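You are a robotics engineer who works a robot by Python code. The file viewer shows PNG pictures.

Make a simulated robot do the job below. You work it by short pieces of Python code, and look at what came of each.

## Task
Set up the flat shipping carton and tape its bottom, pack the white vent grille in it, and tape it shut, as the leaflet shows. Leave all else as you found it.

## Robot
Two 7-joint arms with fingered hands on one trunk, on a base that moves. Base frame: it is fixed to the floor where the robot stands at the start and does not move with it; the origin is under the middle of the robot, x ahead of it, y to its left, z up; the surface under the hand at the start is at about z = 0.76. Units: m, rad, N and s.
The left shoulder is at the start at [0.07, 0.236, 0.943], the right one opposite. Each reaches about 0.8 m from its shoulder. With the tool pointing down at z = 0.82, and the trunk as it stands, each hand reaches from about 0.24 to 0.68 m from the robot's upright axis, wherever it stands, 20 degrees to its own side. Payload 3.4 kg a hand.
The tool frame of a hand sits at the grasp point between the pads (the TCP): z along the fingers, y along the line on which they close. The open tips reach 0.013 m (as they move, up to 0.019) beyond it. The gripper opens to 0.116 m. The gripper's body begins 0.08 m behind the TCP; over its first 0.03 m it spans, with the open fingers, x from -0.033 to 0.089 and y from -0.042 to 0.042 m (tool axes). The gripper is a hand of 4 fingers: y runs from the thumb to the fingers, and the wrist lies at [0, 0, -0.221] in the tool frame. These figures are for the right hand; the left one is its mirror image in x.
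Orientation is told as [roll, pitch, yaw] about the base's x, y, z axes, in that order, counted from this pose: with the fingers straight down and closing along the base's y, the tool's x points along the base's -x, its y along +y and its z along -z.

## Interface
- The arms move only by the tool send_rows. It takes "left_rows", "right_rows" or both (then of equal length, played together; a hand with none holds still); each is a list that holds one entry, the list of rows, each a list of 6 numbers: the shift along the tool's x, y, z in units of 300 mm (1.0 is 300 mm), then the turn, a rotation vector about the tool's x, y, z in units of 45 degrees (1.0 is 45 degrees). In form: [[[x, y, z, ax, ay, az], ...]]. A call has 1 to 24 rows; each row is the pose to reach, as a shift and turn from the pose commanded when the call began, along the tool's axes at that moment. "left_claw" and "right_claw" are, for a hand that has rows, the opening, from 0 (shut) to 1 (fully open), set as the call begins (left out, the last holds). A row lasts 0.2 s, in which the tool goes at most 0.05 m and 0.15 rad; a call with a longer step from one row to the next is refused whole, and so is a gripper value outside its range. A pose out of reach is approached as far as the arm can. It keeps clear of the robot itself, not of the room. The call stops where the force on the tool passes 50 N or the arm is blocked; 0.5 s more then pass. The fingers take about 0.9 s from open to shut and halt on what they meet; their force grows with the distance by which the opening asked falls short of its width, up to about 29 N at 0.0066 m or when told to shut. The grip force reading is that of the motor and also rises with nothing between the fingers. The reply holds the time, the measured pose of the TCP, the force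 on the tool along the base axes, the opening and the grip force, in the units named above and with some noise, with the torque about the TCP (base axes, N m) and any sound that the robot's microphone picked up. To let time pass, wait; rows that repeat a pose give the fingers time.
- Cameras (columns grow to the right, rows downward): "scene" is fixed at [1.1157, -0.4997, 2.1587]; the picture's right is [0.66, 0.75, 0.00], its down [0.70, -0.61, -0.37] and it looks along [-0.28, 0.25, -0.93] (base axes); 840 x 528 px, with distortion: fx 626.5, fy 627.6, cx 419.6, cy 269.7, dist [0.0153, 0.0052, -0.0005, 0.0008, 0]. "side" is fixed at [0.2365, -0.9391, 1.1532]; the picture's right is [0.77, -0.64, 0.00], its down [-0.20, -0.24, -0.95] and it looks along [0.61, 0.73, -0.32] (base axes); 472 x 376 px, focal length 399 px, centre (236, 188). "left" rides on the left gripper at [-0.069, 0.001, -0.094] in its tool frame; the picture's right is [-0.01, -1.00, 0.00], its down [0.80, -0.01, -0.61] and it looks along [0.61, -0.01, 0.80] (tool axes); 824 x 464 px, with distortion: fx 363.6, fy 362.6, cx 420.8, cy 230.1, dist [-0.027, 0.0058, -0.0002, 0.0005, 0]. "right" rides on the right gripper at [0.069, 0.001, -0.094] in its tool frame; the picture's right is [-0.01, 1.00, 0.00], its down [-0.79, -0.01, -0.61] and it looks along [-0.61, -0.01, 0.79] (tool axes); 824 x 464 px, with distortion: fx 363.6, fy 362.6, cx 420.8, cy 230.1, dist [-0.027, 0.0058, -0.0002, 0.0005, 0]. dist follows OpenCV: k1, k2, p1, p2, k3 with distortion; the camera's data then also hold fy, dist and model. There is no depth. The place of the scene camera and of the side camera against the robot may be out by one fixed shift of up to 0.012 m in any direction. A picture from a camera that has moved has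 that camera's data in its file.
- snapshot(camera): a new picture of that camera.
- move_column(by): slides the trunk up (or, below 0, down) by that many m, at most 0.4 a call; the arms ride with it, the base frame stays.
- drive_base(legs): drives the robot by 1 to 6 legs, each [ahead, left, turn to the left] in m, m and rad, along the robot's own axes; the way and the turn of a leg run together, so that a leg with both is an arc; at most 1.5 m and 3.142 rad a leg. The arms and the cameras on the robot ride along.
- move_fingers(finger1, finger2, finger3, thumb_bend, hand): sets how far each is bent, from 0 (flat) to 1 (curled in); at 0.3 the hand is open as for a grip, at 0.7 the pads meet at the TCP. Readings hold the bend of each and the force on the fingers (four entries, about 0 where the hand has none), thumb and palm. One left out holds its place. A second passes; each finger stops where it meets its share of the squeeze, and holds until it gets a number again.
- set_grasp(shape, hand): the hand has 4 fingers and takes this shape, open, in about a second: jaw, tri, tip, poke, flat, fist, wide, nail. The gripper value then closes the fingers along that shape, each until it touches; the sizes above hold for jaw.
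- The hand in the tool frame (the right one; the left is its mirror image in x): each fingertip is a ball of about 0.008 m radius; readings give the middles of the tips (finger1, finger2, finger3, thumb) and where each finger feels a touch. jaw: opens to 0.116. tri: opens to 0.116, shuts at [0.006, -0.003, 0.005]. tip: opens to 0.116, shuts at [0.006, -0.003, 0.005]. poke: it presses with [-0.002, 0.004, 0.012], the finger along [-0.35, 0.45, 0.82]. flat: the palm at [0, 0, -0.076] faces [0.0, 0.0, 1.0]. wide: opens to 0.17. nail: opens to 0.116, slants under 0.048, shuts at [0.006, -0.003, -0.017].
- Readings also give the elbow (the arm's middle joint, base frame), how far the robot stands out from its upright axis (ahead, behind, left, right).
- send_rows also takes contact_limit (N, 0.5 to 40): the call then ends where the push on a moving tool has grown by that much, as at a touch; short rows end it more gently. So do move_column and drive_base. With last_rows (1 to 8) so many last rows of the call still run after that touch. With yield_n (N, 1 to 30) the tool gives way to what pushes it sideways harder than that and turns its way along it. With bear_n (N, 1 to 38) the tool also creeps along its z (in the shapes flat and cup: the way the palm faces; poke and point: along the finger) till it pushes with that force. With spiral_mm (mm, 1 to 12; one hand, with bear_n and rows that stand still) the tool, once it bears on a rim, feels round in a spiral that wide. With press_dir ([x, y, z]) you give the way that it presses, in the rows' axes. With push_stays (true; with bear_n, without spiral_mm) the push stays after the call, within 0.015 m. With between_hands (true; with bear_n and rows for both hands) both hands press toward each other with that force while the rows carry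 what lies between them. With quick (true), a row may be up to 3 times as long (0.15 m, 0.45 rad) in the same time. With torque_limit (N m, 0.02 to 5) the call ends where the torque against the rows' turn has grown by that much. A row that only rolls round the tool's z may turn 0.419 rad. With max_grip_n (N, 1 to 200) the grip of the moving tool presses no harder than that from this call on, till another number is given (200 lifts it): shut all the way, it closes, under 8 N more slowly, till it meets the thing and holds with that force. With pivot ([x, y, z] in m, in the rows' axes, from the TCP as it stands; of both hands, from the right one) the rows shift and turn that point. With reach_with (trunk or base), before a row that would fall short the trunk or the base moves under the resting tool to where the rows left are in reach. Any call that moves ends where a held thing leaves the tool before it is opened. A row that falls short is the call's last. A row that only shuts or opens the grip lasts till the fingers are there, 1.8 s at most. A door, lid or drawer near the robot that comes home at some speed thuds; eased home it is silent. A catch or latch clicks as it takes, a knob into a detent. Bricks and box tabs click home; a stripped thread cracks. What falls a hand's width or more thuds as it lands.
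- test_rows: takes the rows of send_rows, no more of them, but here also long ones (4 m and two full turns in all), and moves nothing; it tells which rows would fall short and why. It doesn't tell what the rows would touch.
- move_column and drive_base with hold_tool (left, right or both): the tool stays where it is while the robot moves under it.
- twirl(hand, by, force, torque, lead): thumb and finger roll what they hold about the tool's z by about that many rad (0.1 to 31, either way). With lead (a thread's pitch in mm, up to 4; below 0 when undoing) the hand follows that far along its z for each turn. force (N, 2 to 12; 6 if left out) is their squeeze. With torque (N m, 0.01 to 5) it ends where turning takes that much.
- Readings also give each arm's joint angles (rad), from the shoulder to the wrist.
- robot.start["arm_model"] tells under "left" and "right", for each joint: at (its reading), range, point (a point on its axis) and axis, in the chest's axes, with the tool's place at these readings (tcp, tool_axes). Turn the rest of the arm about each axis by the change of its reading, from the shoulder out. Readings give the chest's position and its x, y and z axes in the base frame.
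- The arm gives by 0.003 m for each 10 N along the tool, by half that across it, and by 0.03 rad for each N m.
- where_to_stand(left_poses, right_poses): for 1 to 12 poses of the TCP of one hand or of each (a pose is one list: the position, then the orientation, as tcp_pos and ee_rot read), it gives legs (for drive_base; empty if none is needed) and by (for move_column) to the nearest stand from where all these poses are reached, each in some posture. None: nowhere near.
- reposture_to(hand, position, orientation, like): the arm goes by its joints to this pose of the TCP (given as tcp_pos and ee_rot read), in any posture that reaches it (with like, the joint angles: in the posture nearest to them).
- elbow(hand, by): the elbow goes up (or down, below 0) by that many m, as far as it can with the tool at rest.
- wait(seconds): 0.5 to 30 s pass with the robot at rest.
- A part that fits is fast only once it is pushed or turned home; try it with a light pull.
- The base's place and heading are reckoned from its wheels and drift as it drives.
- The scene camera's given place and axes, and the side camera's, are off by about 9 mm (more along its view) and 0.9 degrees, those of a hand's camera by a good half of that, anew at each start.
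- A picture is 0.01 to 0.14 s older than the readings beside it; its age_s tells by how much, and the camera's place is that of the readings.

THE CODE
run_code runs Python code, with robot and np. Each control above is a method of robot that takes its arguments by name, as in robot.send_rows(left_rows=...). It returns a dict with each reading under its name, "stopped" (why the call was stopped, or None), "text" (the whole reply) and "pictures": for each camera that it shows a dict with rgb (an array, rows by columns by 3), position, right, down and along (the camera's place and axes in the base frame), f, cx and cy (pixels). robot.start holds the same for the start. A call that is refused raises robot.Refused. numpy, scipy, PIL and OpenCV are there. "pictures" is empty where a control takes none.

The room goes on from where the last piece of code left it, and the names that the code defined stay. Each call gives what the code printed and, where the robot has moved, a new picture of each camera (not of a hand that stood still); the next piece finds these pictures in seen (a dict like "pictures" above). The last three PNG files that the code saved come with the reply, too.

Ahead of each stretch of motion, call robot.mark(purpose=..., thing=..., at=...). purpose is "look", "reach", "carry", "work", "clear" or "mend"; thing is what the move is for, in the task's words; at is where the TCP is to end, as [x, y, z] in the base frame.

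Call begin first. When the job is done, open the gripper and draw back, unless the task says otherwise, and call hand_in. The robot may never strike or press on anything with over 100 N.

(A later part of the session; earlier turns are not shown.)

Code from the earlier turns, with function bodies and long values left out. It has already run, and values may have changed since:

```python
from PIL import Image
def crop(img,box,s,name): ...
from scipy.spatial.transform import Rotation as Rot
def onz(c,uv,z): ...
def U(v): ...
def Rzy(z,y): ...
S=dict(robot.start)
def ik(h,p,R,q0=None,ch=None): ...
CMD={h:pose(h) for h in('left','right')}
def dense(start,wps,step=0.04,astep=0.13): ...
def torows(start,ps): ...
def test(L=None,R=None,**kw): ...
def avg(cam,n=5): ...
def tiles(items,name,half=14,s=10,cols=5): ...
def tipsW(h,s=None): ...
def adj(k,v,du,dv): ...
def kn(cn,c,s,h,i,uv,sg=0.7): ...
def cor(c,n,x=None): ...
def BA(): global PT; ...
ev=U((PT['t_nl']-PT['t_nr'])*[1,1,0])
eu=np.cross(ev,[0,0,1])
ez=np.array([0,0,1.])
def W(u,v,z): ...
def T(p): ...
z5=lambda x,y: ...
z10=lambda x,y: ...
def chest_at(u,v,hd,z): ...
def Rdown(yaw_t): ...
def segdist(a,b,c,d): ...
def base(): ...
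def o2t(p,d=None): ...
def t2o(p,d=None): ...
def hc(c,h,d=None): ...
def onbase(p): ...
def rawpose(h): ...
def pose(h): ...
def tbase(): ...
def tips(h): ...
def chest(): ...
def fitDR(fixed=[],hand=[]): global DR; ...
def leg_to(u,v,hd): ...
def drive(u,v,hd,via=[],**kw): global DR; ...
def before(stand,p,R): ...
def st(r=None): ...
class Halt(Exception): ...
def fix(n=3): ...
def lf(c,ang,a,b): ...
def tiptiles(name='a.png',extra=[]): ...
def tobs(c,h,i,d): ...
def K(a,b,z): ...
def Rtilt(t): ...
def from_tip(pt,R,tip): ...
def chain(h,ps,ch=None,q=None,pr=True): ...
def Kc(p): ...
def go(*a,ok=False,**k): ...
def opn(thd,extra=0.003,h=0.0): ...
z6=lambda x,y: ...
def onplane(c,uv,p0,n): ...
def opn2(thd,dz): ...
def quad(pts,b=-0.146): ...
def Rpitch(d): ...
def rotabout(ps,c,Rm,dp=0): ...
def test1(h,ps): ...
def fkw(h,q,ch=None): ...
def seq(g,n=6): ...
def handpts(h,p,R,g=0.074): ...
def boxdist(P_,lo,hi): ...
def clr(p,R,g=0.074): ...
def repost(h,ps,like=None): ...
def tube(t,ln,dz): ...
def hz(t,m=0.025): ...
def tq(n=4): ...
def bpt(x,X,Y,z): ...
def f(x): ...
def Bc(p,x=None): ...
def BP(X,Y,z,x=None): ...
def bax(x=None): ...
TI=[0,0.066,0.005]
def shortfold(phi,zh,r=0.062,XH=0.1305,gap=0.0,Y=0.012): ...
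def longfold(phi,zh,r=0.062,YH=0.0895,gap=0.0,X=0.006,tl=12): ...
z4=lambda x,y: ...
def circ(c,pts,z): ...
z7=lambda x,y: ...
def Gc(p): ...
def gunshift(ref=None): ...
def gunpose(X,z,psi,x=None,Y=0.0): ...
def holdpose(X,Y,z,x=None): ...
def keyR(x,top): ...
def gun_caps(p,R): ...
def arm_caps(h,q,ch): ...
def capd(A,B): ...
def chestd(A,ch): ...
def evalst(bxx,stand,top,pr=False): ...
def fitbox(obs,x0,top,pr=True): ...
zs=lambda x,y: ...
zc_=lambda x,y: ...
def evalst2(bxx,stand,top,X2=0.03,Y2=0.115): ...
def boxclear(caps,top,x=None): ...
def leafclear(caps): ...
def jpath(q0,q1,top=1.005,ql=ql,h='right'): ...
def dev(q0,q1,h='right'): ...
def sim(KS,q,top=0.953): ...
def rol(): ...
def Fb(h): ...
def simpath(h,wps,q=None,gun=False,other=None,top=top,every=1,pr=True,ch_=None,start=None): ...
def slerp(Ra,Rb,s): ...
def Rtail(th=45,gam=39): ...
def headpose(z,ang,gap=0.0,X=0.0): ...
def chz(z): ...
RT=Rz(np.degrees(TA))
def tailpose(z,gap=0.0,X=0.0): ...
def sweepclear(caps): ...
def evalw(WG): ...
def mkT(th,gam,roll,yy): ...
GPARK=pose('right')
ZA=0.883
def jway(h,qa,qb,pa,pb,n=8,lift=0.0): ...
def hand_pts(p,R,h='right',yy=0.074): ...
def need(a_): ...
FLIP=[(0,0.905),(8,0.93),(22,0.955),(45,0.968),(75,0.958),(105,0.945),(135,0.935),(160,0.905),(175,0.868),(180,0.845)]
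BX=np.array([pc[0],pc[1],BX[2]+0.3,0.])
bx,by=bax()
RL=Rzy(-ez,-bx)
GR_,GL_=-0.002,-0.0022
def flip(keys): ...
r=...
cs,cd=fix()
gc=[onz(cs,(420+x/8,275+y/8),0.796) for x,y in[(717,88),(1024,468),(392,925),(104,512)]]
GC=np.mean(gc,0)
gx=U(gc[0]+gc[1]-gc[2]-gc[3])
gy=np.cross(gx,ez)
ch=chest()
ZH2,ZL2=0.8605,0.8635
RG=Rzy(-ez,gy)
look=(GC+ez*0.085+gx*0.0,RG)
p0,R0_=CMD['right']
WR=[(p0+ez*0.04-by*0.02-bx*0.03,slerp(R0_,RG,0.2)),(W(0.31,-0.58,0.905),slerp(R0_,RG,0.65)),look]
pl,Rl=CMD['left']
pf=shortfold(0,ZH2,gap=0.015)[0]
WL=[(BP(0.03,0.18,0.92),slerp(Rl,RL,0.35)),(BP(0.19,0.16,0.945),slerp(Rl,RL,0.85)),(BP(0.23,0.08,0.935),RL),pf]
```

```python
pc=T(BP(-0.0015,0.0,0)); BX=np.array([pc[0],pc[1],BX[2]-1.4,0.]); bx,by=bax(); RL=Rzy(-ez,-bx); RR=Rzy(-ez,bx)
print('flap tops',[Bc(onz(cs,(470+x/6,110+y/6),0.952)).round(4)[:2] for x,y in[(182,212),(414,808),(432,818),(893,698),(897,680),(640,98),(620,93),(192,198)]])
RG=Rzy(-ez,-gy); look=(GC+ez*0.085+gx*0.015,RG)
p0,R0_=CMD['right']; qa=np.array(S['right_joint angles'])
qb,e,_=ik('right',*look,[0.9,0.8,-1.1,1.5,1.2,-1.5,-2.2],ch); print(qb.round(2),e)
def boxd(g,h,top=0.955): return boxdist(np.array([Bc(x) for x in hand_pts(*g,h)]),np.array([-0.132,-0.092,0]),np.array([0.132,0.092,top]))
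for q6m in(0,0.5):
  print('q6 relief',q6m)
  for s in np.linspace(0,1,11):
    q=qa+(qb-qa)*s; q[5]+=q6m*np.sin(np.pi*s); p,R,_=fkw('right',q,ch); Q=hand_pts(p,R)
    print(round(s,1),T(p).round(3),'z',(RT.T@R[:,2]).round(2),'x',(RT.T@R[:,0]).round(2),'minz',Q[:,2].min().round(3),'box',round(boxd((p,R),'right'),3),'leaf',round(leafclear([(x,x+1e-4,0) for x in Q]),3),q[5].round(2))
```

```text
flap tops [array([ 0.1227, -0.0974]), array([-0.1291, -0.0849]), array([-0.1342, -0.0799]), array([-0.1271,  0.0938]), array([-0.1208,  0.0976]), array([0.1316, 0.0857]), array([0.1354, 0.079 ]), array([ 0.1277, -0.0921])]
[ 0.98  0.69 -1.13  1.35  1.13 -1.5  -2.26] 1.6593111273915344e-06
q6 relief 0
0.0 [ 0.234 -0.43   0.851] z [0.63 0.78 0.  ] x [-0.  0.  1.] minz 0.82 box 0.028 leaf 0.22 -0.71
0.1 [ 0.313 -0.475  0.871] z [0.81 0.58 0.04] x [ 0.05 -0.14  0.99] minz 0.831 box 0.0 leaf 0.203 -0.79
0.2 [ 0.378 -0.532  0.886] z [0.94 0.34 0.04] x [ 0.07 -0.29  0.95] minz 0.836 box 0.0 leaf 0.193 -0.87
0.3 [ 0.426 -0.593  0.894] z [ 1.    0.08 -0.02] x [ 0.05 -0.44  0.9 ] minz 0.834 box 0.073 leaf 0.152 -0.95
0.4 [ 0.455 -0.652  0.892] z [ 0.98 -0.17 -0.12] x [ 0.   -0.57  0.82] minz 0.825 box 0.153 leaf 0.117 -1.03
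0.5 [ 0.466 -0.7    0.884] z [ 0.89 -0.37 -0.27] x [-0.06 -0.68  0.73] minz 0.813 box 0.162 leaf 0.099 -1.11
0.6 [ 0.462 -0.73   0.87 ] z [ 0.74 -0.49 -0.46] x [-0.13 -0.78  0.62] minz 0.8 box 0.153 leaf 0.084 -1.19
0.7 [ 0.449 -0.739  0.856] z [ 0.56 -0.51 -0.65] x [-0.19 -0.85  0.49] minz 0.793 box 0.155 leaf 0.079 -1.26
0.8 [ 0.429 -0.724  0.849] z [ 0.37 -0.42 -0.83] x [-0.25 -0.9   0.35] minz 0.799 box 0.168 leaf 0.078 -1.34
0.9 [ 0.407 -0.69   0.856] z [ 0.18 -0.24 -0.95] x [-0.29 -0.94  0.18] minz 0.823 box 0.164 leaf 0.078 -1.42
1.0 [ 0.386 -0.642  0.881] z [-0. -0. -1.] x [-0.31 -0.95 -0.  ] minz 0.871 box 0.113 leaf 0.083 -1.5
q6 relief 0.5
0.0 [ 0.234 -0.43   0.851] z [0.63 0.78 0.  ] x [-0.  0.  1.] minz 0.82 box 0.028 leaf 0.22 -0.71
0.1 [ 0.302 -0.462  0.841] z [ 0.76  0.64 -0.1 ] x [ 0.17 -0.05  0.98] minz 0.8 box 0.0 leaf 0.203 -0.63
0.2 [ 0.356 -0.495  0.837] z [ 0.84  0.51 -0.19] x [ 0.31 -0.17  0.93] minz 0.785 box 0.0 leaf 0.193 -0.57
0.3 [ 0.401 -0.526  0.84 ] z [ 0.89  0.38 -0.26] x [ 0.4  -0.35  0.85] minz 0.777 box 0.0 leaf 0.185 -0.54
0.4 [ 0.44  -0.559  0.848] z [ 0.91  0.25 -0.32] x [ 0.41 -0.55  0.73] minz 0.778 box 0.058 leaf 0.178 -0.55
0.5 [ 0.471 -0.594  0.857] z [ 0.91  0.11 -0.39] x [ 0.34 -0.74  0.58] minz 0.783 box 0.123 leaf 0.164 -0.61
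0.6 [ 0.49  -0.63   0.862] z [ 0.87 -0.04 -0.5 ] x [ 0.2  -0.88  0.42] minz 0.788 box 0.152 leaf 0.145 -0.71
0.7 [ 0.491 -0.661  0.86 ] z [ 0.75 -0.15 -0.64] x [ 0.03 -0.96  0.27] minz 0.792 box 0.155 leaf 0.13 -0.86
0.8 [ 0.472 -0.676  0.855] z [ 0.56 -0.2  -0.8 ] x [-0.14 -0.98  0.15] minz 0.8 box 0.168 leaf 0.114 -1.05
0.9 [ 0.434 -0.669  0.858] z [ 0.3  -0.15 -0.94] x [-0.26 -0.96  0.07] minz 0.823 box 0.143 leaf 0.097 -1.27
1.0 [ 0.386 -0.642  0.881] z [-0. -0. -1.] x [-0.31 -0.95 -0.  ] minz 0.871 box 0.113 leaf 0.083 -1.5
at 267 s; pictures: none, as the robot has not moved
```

```python
BX[2]+=2.8; bx,by=bax(); RL=Rzy(-ez,-bx); RR=Rzy(-ez,bx); print(BX)
print('flap tops',[Bc(onz(cs,(470+x/6,110+y/6),0.952)).round(4)[:2] for x,y in[(182,212),(414,808),(432,818),(893,698),(897,680),(640,98),(620,93),(192,198)]])
PP=[(0.255,-0.49,0.872),(0.30,-0.555,0.89),(0.35,-0.605,0.90),(0.39,-0.64,0.90),(0.415,-0.665,0.90),(0.425,-0.68,0.895),(0.425,-0.685,0.89),(0.415,-0.675,0.885),(0.40,-0.66,0.882)]
WR=[]
for s,p in zip(np.linspace(0.1,0.9,9),PP):
    q=qa+(qb-qa)*s; q[5]+=0.25*np.sin(np.pi*s); WR.append((W(*p),fkw('right',q,ch)[1]))
WR.append(look)
for g in WR:
    Q=hand_pts(*g); print(T(g[0]).round(3),'minz',Q[:,2].min().round(3),'box',round(boxd(g,'right'),3),'leaf',round(leafclear([(x,x+1e-4,0) for x in Q]),3))
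o=simpath('right',WR,every=2,top=0.955)
RR2=Rzy(-ez,-bx); RB=Rzy(-ez,by)
LATER=[(GC,RG),(GC+ez*0.1+gx*0.03,RG),(W(0.37,-0.56,1.02),slerp(RG,RB,0.3)),(BP(0,0,1.02),RB),(BP(0,0,0.8),RB),(BP(0,0,1.02),RB),(BP(-0.2,0,0.93),RR2),(W(0.15,-0.7,0.95),GPARK[1]),GPARK]
print(robot.test_rows(right_rows=[torows(CMD['right'],WR+LATER)])['text'])
```

```text
[ 0.3178 -0.327  52.5138  0.    ]
flap tops [array([ 0.1273, -0.0913]), array([-0.1248, -0.0911]), array([-0.1302, -0.0863]), array([-0.1316,  0.0874]), array([-0.1254,  0.0915]), array([0.1272, 0.092 ]), array([0.1314, 0.0855]), array([ 0.1321, -0.0857])]
[ 0.255 -0.49   0.872] minz 0.831 box 0.047 leaf 0.213
[ 0.3   -0.555  0.89 ] minz 0.839 box 0.055 leaf 0.17
[ 0.35  -0.605  0.9  ] minz 0.839 box 0.051 leaf 0.119
[ 0.39 -0.64  0.9 ] minz 0.832 box 0.089 leaf 0.094
[ 0.415 -0.665  0.9  ] minz 0.827 box 0.139 leaf 0.08
[ 0.425 -0.68   0.895] minz 0.823 box 0.179 leaf 0.076
[ 0.425 -0.685  0.89 ] minz 0.824 box 0.177 leaf 0.073
[ 0.415 -0.675  0.885] minz 0.832 box 0.166 leaf 0.076
[ 0.4   -0.66   0.882] minz 0.848 box 0.138 leaf 0.078
[ 0.386 -0.642  0.881] minz 0.871 box 0.117 leaf 0.083
0 [ 0.242 -0.448  0.857] [ 0.31  0.85 -1.45  1.68 -2.1  -0.71 -1.94] 0.0 leaf/box/chest/other [0.159 0.052 0.161 9.   ]
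2 [ 0.255 -0.49   0.872] [ 0.23  0.95 -1.37  1.79 -1.91 -0.73 -2.  ] 0.0 leaf/box/chest/other [0.16  0.07  0.147 9.   ]
4 [ 0.285 -0.533  0.884] [ 0.21  1.01 -1.29  1.85 -1.72 -0.74 -2.  ] 0.0 leaf/box/chest/other [0.148 0.078 0.147 9.   ]
6 [ 0.317 -0.572  0.893] [ 0.21  1.04 -1.21  1.88 -1.51 -0.74 -2.01] 0.0 leaf/box/chest/other [0.133 0.081 0.151 9.   ]
8 [ 0.35  -0.605  0.9  ] [ 0.23  1.05 -1.14  1.88 -1.26 -0.74 -2.06] 0.0 leaf/box/chest/other [0.112 0.08  0.16  9.   ]
10 [ 0.377 -0.628  0.9  ] [ 0.26  1.01 -1.1   1.86 -1.02 -0.77 -2.12] 0.0 leaf/box/chest/other [0.098 0.085 0.169 9.   ]
12 [ 0.398 -0.648  0.9  ] [ 0.31  0.97 -1.06  1.85 -0.78 -0.82 -2.19] 0.0 leaf/box/chest/other [0.087 0.1   0.179 9.   ]
14 [ 0.415 -0.665  0.9  ] [ 0.35  0.92 -1.02  1.83 -0.55 -0.91 -2.24] 0.0 leaf/box/chest/other [0.077 0.119 0.192 9.   ]
16 [ 0.422 -0.675  0.897] [ 0.39  0.87 -0.98  1.82 -0.35 -1.02 -2.28] 0.0 leaf/box/chest/other [0.072 0.129 0.204 9.   ]
18 [ 0.425 -0.682  0.893] [ 0.43  0.81 -0.93  1.79 -0.16 -1.13 -2.31] 0.0 leaf/box/chest/other [0.07  0.123 0.221 9.   ]
20 [ 0.425 -0.685  0.89 ] [ 0.48  0.75 -0.87  1.75  0.01 -1.26 -2.32] 0.0 leaf/box/chest/other [0.069 0.119 0.243 9.   ]
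22 [ 0.418 -0.678  0.887] [ 0.52  0.69 -0.81  1.7   0.18 -1.39 -2.34] 0.0 leaf/box/chest/other [0.072 0.114 0.264 9.   ]
24 [ 0.41  -0.67   0.884] [ 0.56  0.62 -0.75  1.64  0.34 -1.51 -2.35] 0.0 leaf/box/chest/other [0.075 0.115 0.288 9.   ]
26 [ 0.4   -0.66   0.882] [ 0.61  0.56 -0.68  1.55  0.49 -1.61 -2.36] 0.0 leaf/box/chest/other [0.077 0.117 0.314 9.   ]
28 [ 0.391 -0.648  0.881] [ 0.66  0.51 -0.61  1.42  0.65 -1.7  -2.42] 0.0 leaf/box/chest/other [0.08  0.118 0.342 9.   ]
right hand would fall short: row 13, 14, 15, 16, 17, 18, 19 (row 13: joint 3, 5 at its end (1 is at the shoulder); short by 0.048 m and 1.937 rad; another posture of the arm reaches the last pose; with reach_with the robot looks for a place from which the rows are in reach)
right fingertips at the last pose, as now bent (base frame): [[0.764, -0.379, 0.791], [0.767, -0.416, 0.791], [0.658, -0.428, 0.791], [0.653, -0.392, 0.792]]
at 267 s; pictures: scene, side
```

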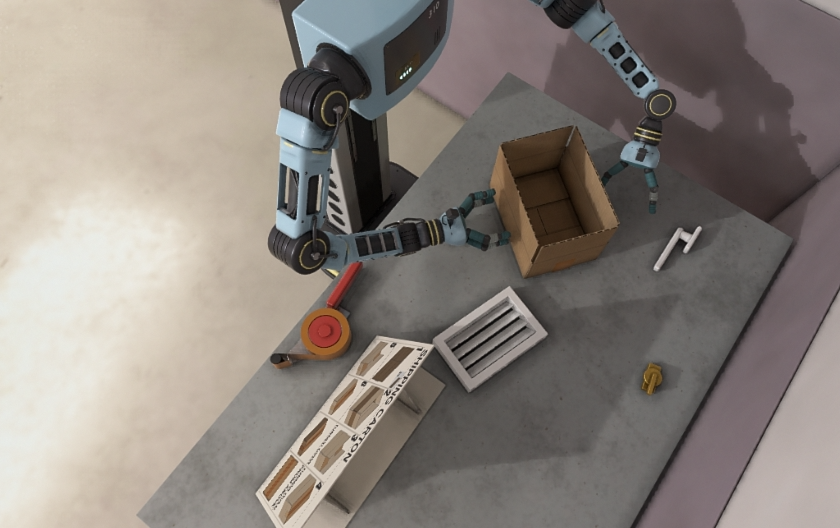

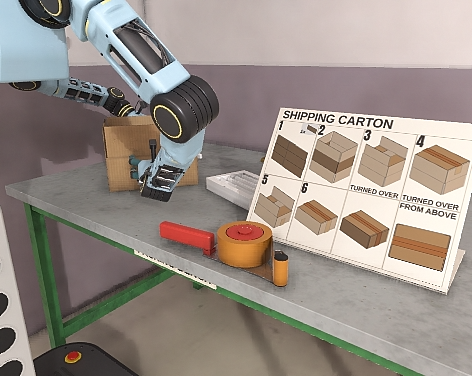

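```python
def torows(start,ps):
    p0,Ra=start; out=[]; pv=np.zeros(3)
    for p,R in ps:
        v=Rot.from_matrix(Ra.T@R).as_rotvec(); n=np.linalg.norm(v)
        if n>1e-6:
            v2=v*(1-2*np.pi/n)
            if np.linalg.norm(v2-pv)<np.linalg.norm(v-pv): v=v2
        pv=v; out.append([float(x) for x in np.r_[Ra.T@(p-p0)/0.3,v/(np.pi/4)]])
    return out
print(robot.test_rows(right_rows=[torows(CMD['right'],WR+LATER)])['text'])
pl,Rl=CMD['left']
wait_l=(BP(0.225,0.075,0.94),RL)
WL=[(BP(0.03,0.185,0.92),slerp(Rl,RL,0.35)),(BP(0.195,0.17,0.945),slerp(Rl,RL,0.85)),wait_l]
print([round(boxd(g,'left'),3) for g in dense(CMD['left'],WL)])
t=test(L=WL,R=WR)
```

```text
right hand would fall short: row 17 (row 17: joint 2 at its end (1 is at the shoulder); short by 0.158 m and 2.845 rad; another posture of the arm reaches the last pose; with reach_with the robot looks for a place from which the rows are in reach)
right fingertips at the last pose, as now bent (base frame): [[0.764, -0.379, 0.791], [0.767, -0.416, 0.791], [0.658, -0.428, 0.791], [0.653, -0.392, 0.792]]
[np.float64(0.014), np.float64(0.018), np.float64(0.023), np.float64(0.028), np.float64(0.029), np.float64(0.037), np.float64(0.067), np.float64(0.065), np.float64(0.056), np.float64(0.021), np.float64(0.008), np.float64(0.019)]
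every row is in reach
left fingertips at the last pose, as now bent (base frame): [[0.689, 0.296, 0.935], [0.704, 0.331, 0.935], [0.583, 0.383, 0.936], [0.568, 0.349, 0.936]]
right fingertips at the last pose, as now bent (base frame): [[0.897, -0.122, 0.876], [0.901, -0.084, 0.876], [1.011, -0.092, 0.876], [1.009, -0.129, 0.877]]
at 267 s; pictures: scene, side
```

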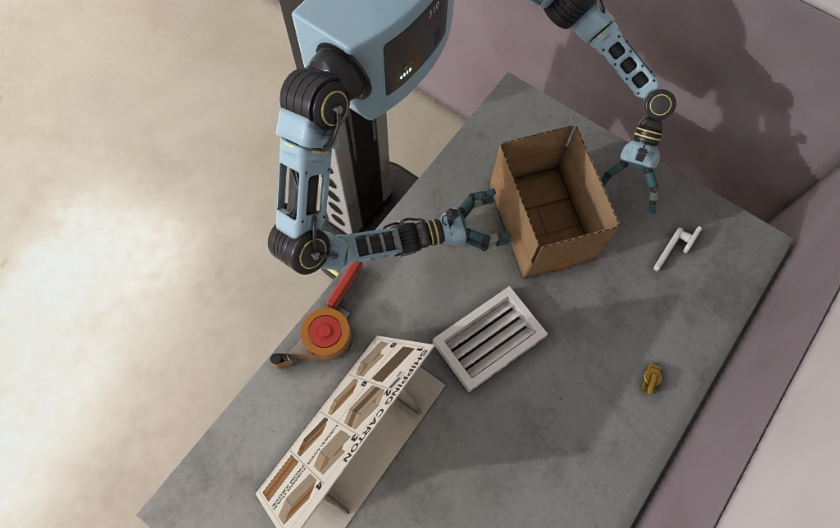

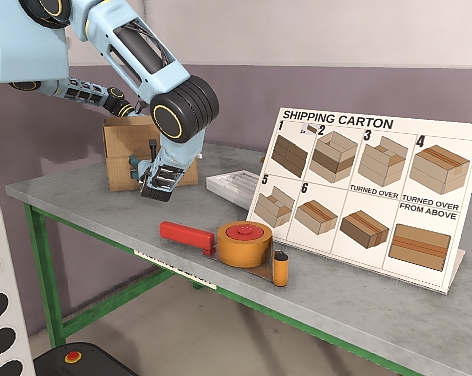

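```python
robot.mark(purpose='reach',thing='white vent grille',at=[float(x) for x in t2o(GC)])
r=go(R=WR,step=0.045,astep=0.145)
b=avg('right',4); Image.fromarray(b['rgb']).resize((1648,928),Image.LANCZOS).save('a.png')
cs,cd=fix(); crop(cd['rgb'],(180,130,300,220),9,'b.png')
```

```text
t 273.5 stopped: None chest z 1.2533
  left T [ 0.4519 -0.2081  0.847 ] z [ 0.25 -0.73 -0.64] y [0.97 0.21 0.13] F [ 0.3  0.3 -0.4] Tq [-0.01  0.01 -0.01] gap 0.1152 gf 0.0 ff [0.0, 0.1, 0.0, 0.0, 0.0, 0.0] q [ 0.8   0.61 -0.99  0.9   1.96 -0.97 -0.09]
  right T [ 0.3866 -0.6421  0.8814] z [ 0.  0. -1.] y [-0.95  0.31  0.  ] F [-0.3  0.3 -0.3] Tq [ 0.01 -0.01  0.01] gap 0.0948 gf 0.1 ff [0.1, 0.0, 0.1, 0.1, 0.0, 0.1] q [ 0.67  0.49 -0.58  1.37  0.72 -1.74 -2.44]
  >> right joints allow a turn about the tool's z of: [5.061, -0.698]
at 274 s; pictures: scene, right, side, a.png, b.png
```

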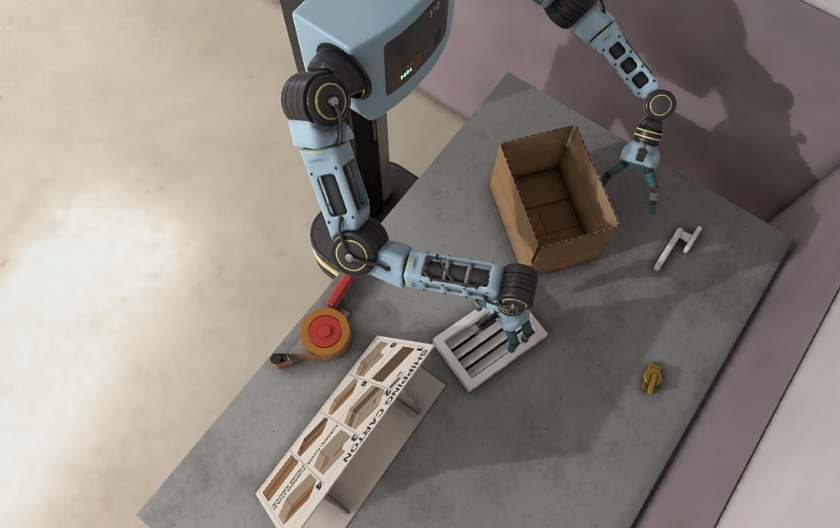

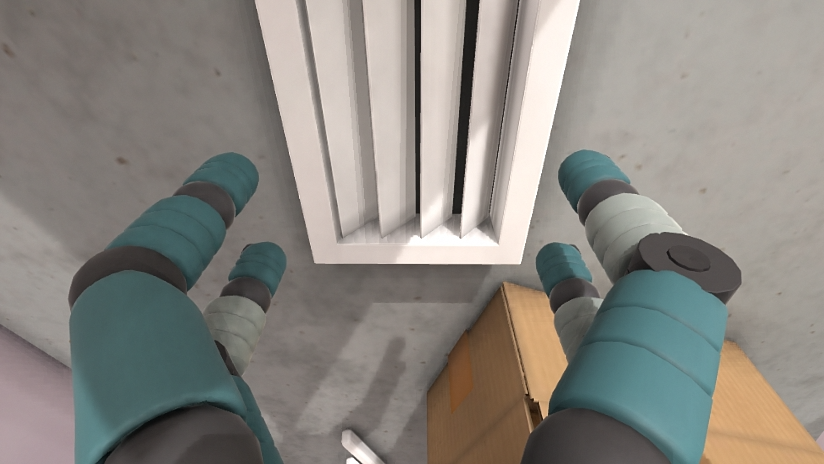

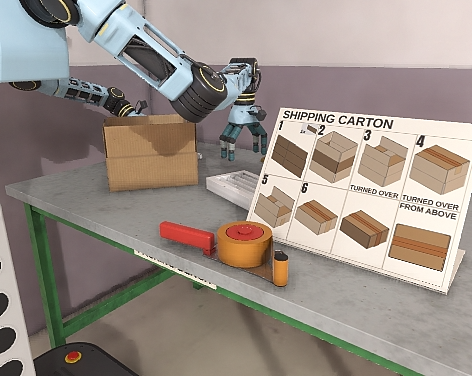

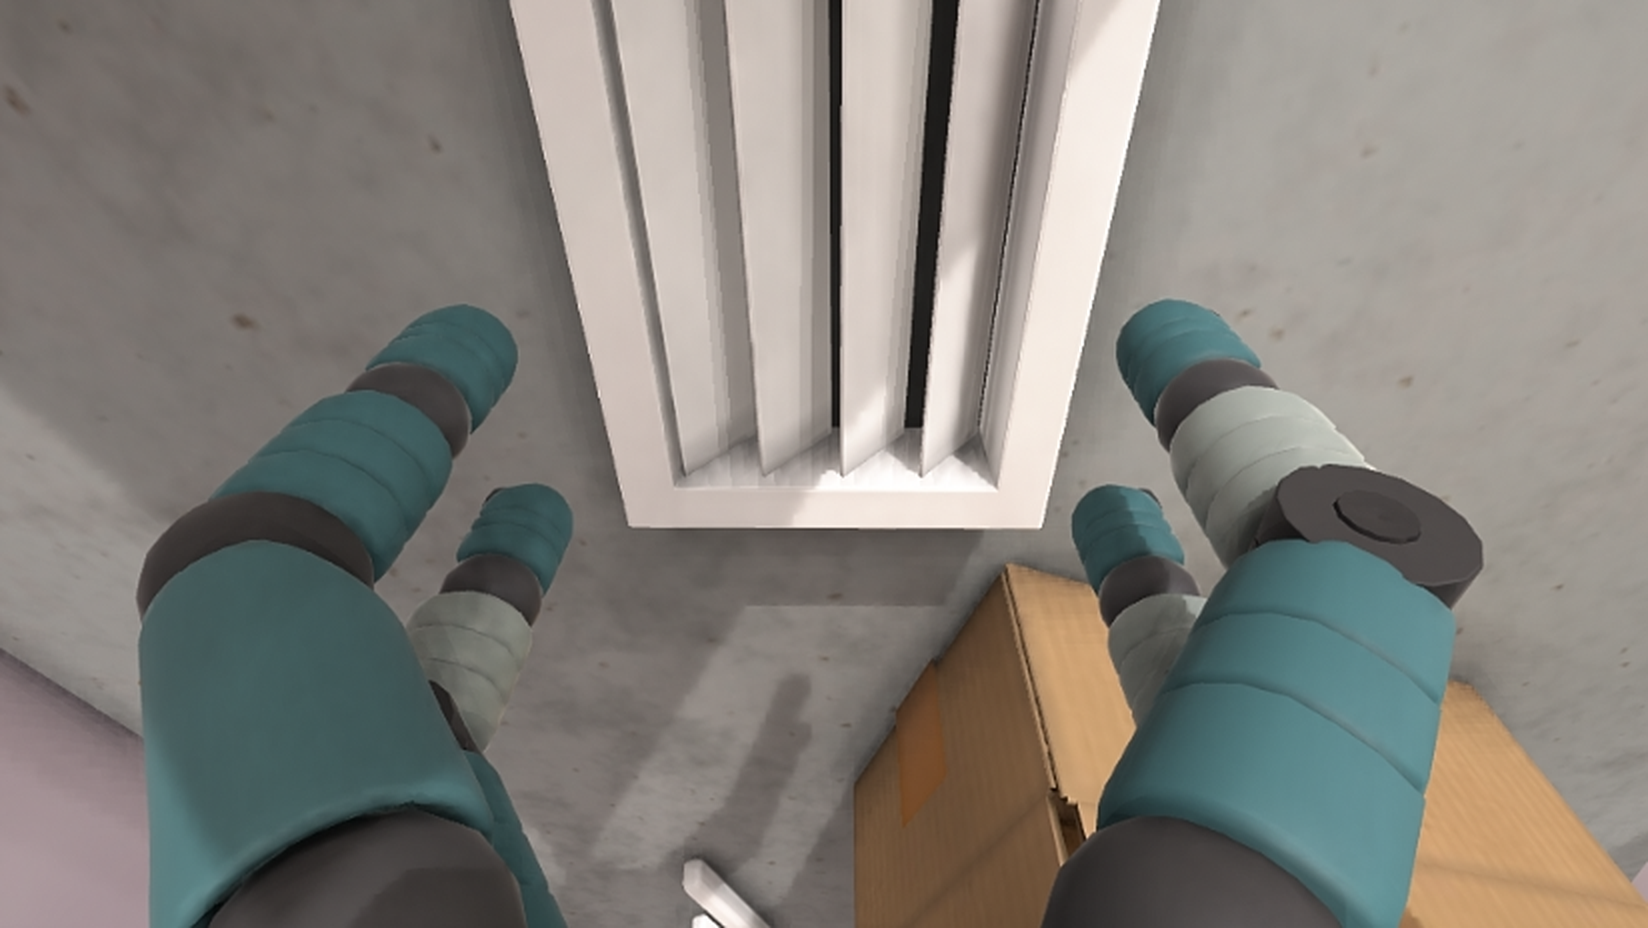

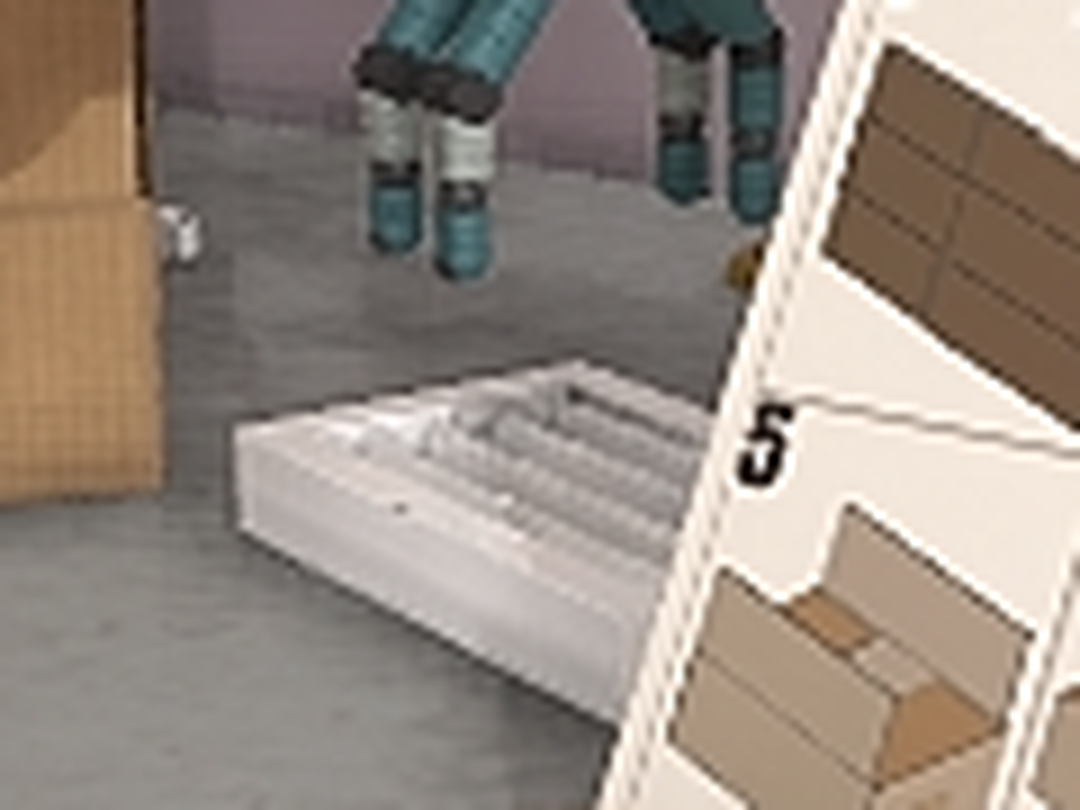

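```python
c=hc(b,'right')
def Gc(p): d=np.array(p)-GC; return np.array([d@gx,d@gy,p[2]]).round(4)
for uv in[(630,527),(1042,528),(510,0),(1160,0),(675,487),(997,490)]: print('top',uv,Gc(onz(c,np.array(uv)/2,0.796)))
xe=Gc(onz(c,np.array((836,488))/2,0.796))[0]
for uv in[(685,475),(765,475),(842,476),(922,478),(755,435),(832,428),(905,428),(978,435)]: print('slat',uv,Gc(onplane(c,np.array(uv)/2,GC+gx*xe,gx)))
print([Gc(t) for t in tips('right')])
print('box corner',Bc(onz(c,np.array((1008,565))/2,0.762)))
```

```text
top (630, 527) [0.109  0.0679 0.796 ]
top (1042, 528) [ 0.1099 -0.0725  0.796 ]
top (510, 0) [-0.0444  0.0671  0.796 ]
top (1160, 0) [-0.0441 -0.073   0.796 ]
top (675, 487) [0.0914 0.0501 0.796 ]
top (997, 490) [ 0.093 -0.055  0.796]
slat (685, 475) [0.0919 0.048  0.789 ]
slat (765, 475) [0.0919 0.0213 0.7891]
slat (842, 476) [ 0.0919 -0.0043  0.7897]
slat (922, 478) [ 0.0919 -0.0308  0.7909]
slat (755, 435) [0.0919 0.0268 0.7659]
slat (832, 428) [ 0.0919 -0.0008  0.7616]
slat (905, 428) [ 0.0919 -0.0273  0.7617]
slat (978, 435) [ 0.0919 -0.0531  0.7662]
[array([-0.0041, -0.0562,  0.8765]), array([ 0.0342, -0.0544,  0.8765]), array([0.0342, 0.0559, 0.876 ]), array([-0.0033,  0.0566,  0.8768])]
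box corner [-0.1272 -0.0935  0.762 ]
at 274 s; pictures: none, as the robot has not moved
```

```python
gp=lambda z,y=-0.026:(np.r_[(GC+gy*y)[:2],z],RG)
robot.mark(purpose='reach',thing='white vent grille',at=[float(x) for x in t2o(gp(0.791)[0])])
r=go(R=[gp(0.845)+(2,),gp(0.815)+(2,)],rc=0.606,show=False); print([Gc(t) for t in tips('right')])
r=go(R=[gp(0.787)+(7,)],contact_limit=3.0,ok=True); print([Gc(t) for t in tips('right')])
b=avg('right',3); Image.fromarray(b['rgb']).resize((1648,928),Image.LANCZOS).save('a.png')
```

```text
[array([-0.0195, -0.0853,  0.8099]), array([ 0.0182, -0.0845,  0.812 ]), array([0.0184, 0.0344, 0.8102]), array([-0.0184,  0.0346,  0.8112])]
t 277.0 stopped: stopped in row 7 (right hand): the force on the tool changed by as much as was asked; the commanded pose now lies on the row's line, as far along as the tool got chest z 1.2533
  left T [ 0.4517 -0.2082  0.8472] z [ 0.25 -0.73 -0.64] y [0.97 0.21 0.13] F [0.6 0.2 0.1] Tq [-0.01 -0.01  0.  ] gap 0.1152 gf 0.1 ff [0.0, 0.0, 0.1, 0.0, 0.1, 0.0] q [ 0.8   0.61 -0.99  0.9   1.96 -0.97 -0.09]
  right T [ 0.3567 -0.6479  0.7916] z [ 0.  0. -1.] y [-0.95  0.31  0.  ] F [-0.  -0.2  0. ] Tq [ 0.01 -0.01 -0.01] gap 0.1019 gf 0.1 ff [0.1, 0.0, 0.1, 0.0, 0.5, 0.1] q [ 0.52  0.5  -0.62  1.31  0.68 -1.52 -2.45]
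  >> right_touch: [-, -, -, [0.0168, -0.066, 0.0112]]
  >> right joints allow a turn about the tool's z of: [4.712, -0.698]
  >> stopped in row 7 (right hand): the force on the tool changed by as much as was asked; the commanded pose now lies on the row's line, as far along as the tool got
[array([-0.0194, -0.0857,  0.786 ]), array([ 0.0183, -0.0849,  0.7881]), array([0.0188, 0.0335, 0.788 ]), array([-0.0193,  0.0328,  0.7867])]
at 277 s; pictures: scene, right, side, a.png
```

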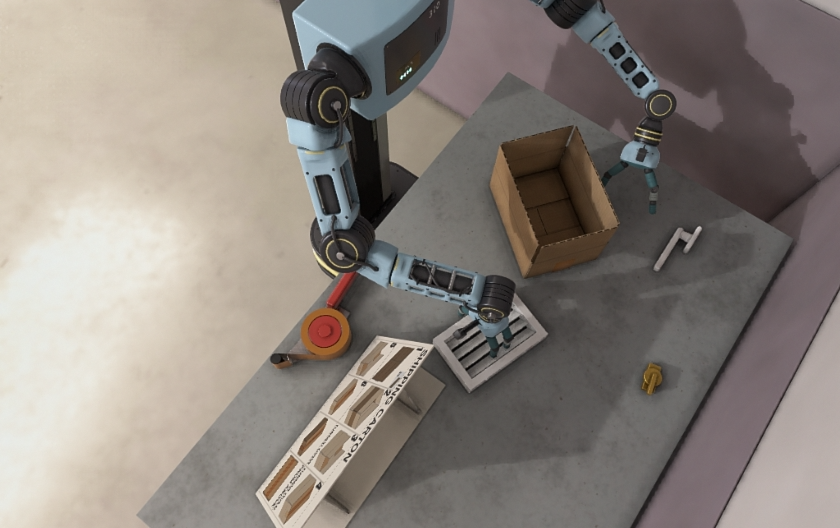

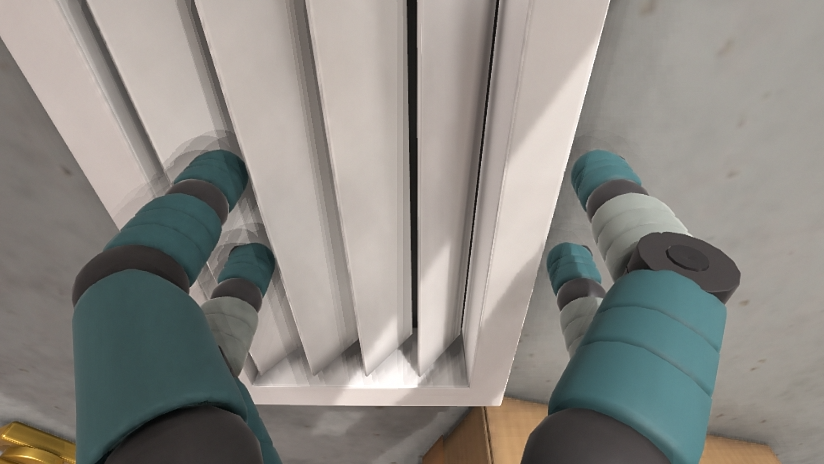

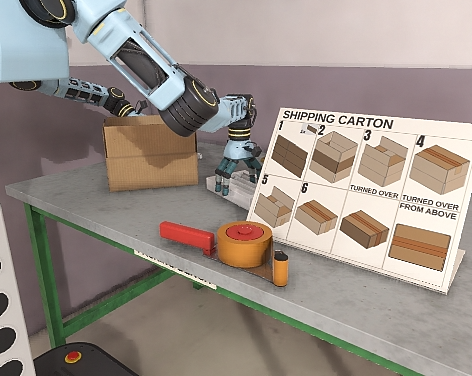

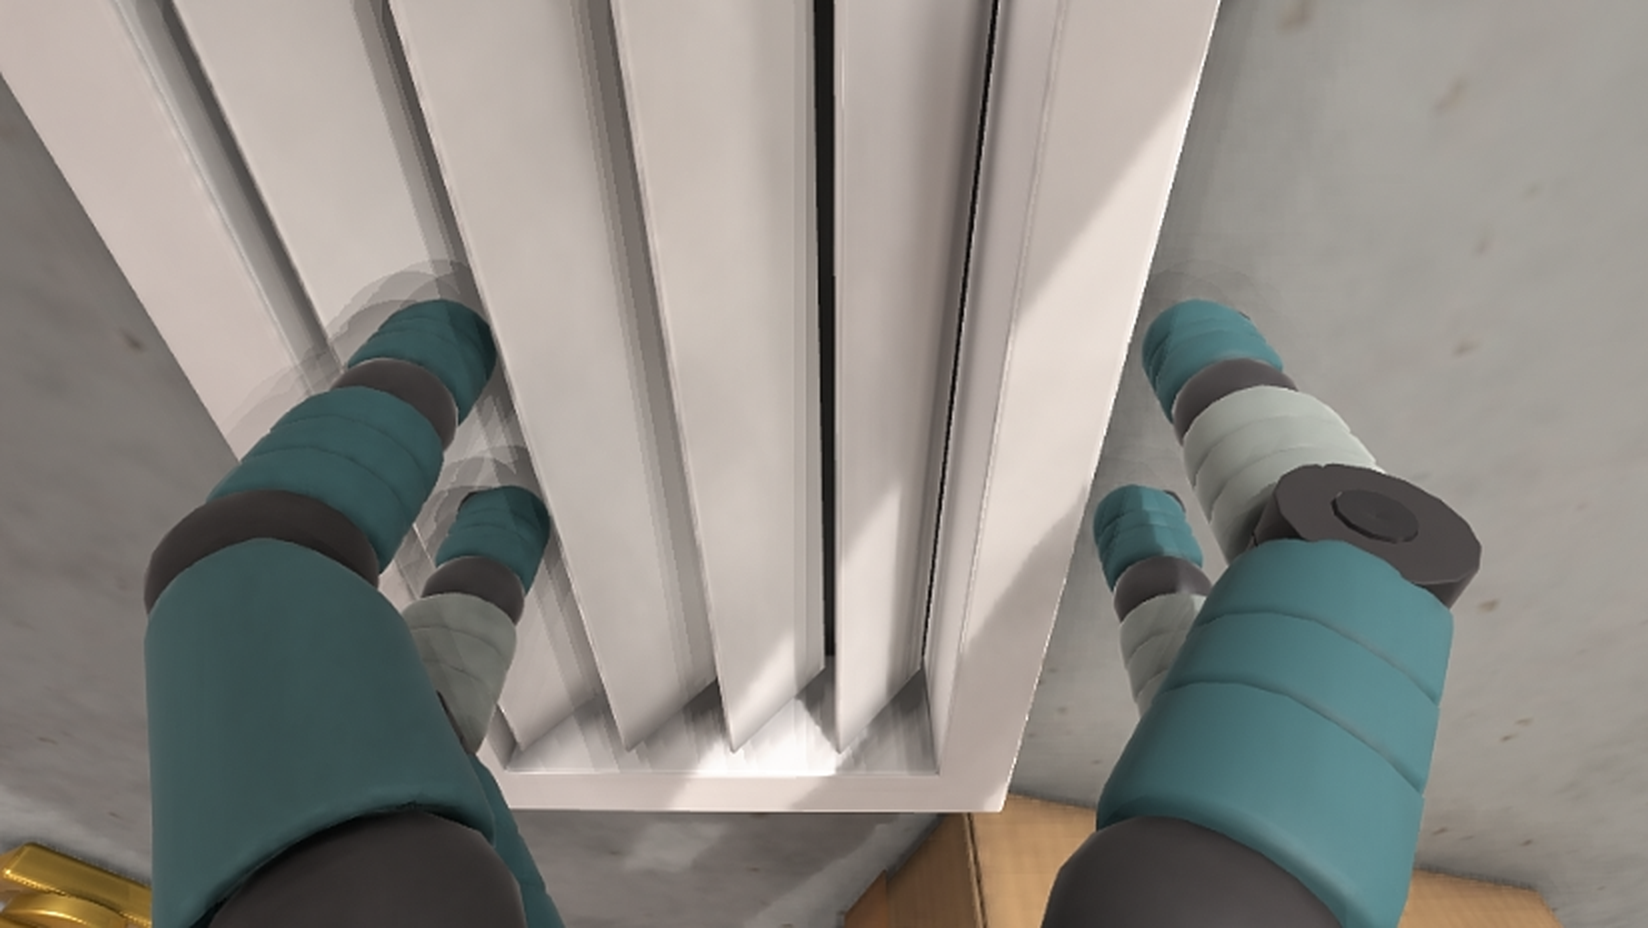

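```python
r=go(R=[gp(0.7895,-0.0258)+(2,),gp(0.7892,-0.0258)+(4,)],rc=0.0,max_grip_n=22); print([Gc(t) for t in tips('right')])
robot.mark(purpose='carry',thing='white vent grille',at=[float(x) for x in t2o(BP(0,-0.02,0.80))])
b0=avg('right',2)
r=go(R=[gp(0.812,-0.0258)+(3,)]); print([Gc(t) for t in tips('right')])
b=avg('right',3); Image.fromarray(np.vstack([b0['rgb'],b['rgb']])).resize((1236,1392),Image.LANCZOS).save('a.png')
cs,cd=fix(); crop(cd['rgb'],(180,130,300,220),9,'b.png')
```

```text
t 278.4 stopped: None chest z 1.2533
  left T [ 0.4517 -0.2082  0.8471] z [ 0.25 -0.73 -0.64] y [0.97 0.21 0.13] F [-0.2 -1.4  0.1] Tq [ 0.05 -0.02  0.01] gap 0.1152 gf 0.0 ff [0.0, 0.0, 0.0, 0.1, 0.0, 0.0] q [ 0.8   0.61 -0.99  0.9   1.96 -0.97 -0.09]
  right T [ 0.3571 -0.6488  0.7905] z [-0.  0. -1.] y [-0.95  0.31  0.  ] F [ 1.8 -0.2  1.6] Tq [ 0.13  0.13 -0.01] gap 0.0875 gf 22.5 ff [21.7, 21.5, 21.9, 0.0, 22.9, 0.2] q [ 0.52  0.5  -0.62  1.3   0.68 -1.52 -2.46]
  >> right_touch: [[0.019, 0.047, 0.0032], [-0.0193, 0.0461, 0.003], [-0.0188, -0.0471, 0.0007], [0.0189, -0.0467, 0.0013]]
  >> right joints allow a turn about the tool's z of: [4.712, -0.698]
[array([-0.0203, -0.0774,  0.7857]), array([ 0.0183, -0.0777,  0.7862]), array([0.0175, 0.0265, 0.7852]), array([-0.0198,  0.0269,  0.7861])]
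t 279.7 stopped: None chest z 1.2533
  left T [ 0.4513 -0.2081  0.8465] z [ 0.25 -0.73 -0.64] y [0.97 0.21 0.13] F [-0.5 -0.2  0.4] Tq [ 0.01 -0.01  0.  ] gap 0.1152 gf 0.0 ff [0.0, 0.0, 0.0, 0.0, 0.0, 0.0] q [ 0.8   0.61 -0.99  0.9   1.96 -0.97 -0.09]
  right T [ 0.356  -0.6488  0.8134] z [-0.  0. -1.] y [-0.95  0.31  0.  ] F [-0.4 -0.2 -5.1] Tq [ 0.08  0.07 -0.02] gap 0.0876 gf 22.2 ff [21.1, 21.8, 20.4, 0.0, 22.4, 0.1] q [ 0.53  0.52 -0.61  1.37  0.7  -1.58 -2.44]
  >> right_touch: [[0.0196, 0.0481, 0.0037], [-0.0187, 0.047, 0.0027], [-0.0194, -0.047, 0.0014], [0.0194, -0.0469, 0.0012]]
  >> right joints allow a turn about the tool's z of: [4.712, -0.698]
[array([-0.0206, -0.0784,  0.8085]), array([ 0.018 , -0.0787,  0.809 ]), array([0.0172, 0.0255, 0.8082]), array([-0.0203,  0.0244,  0.8089])]
at 280 s; pictures: scene, right, side, a.png, b.png
```

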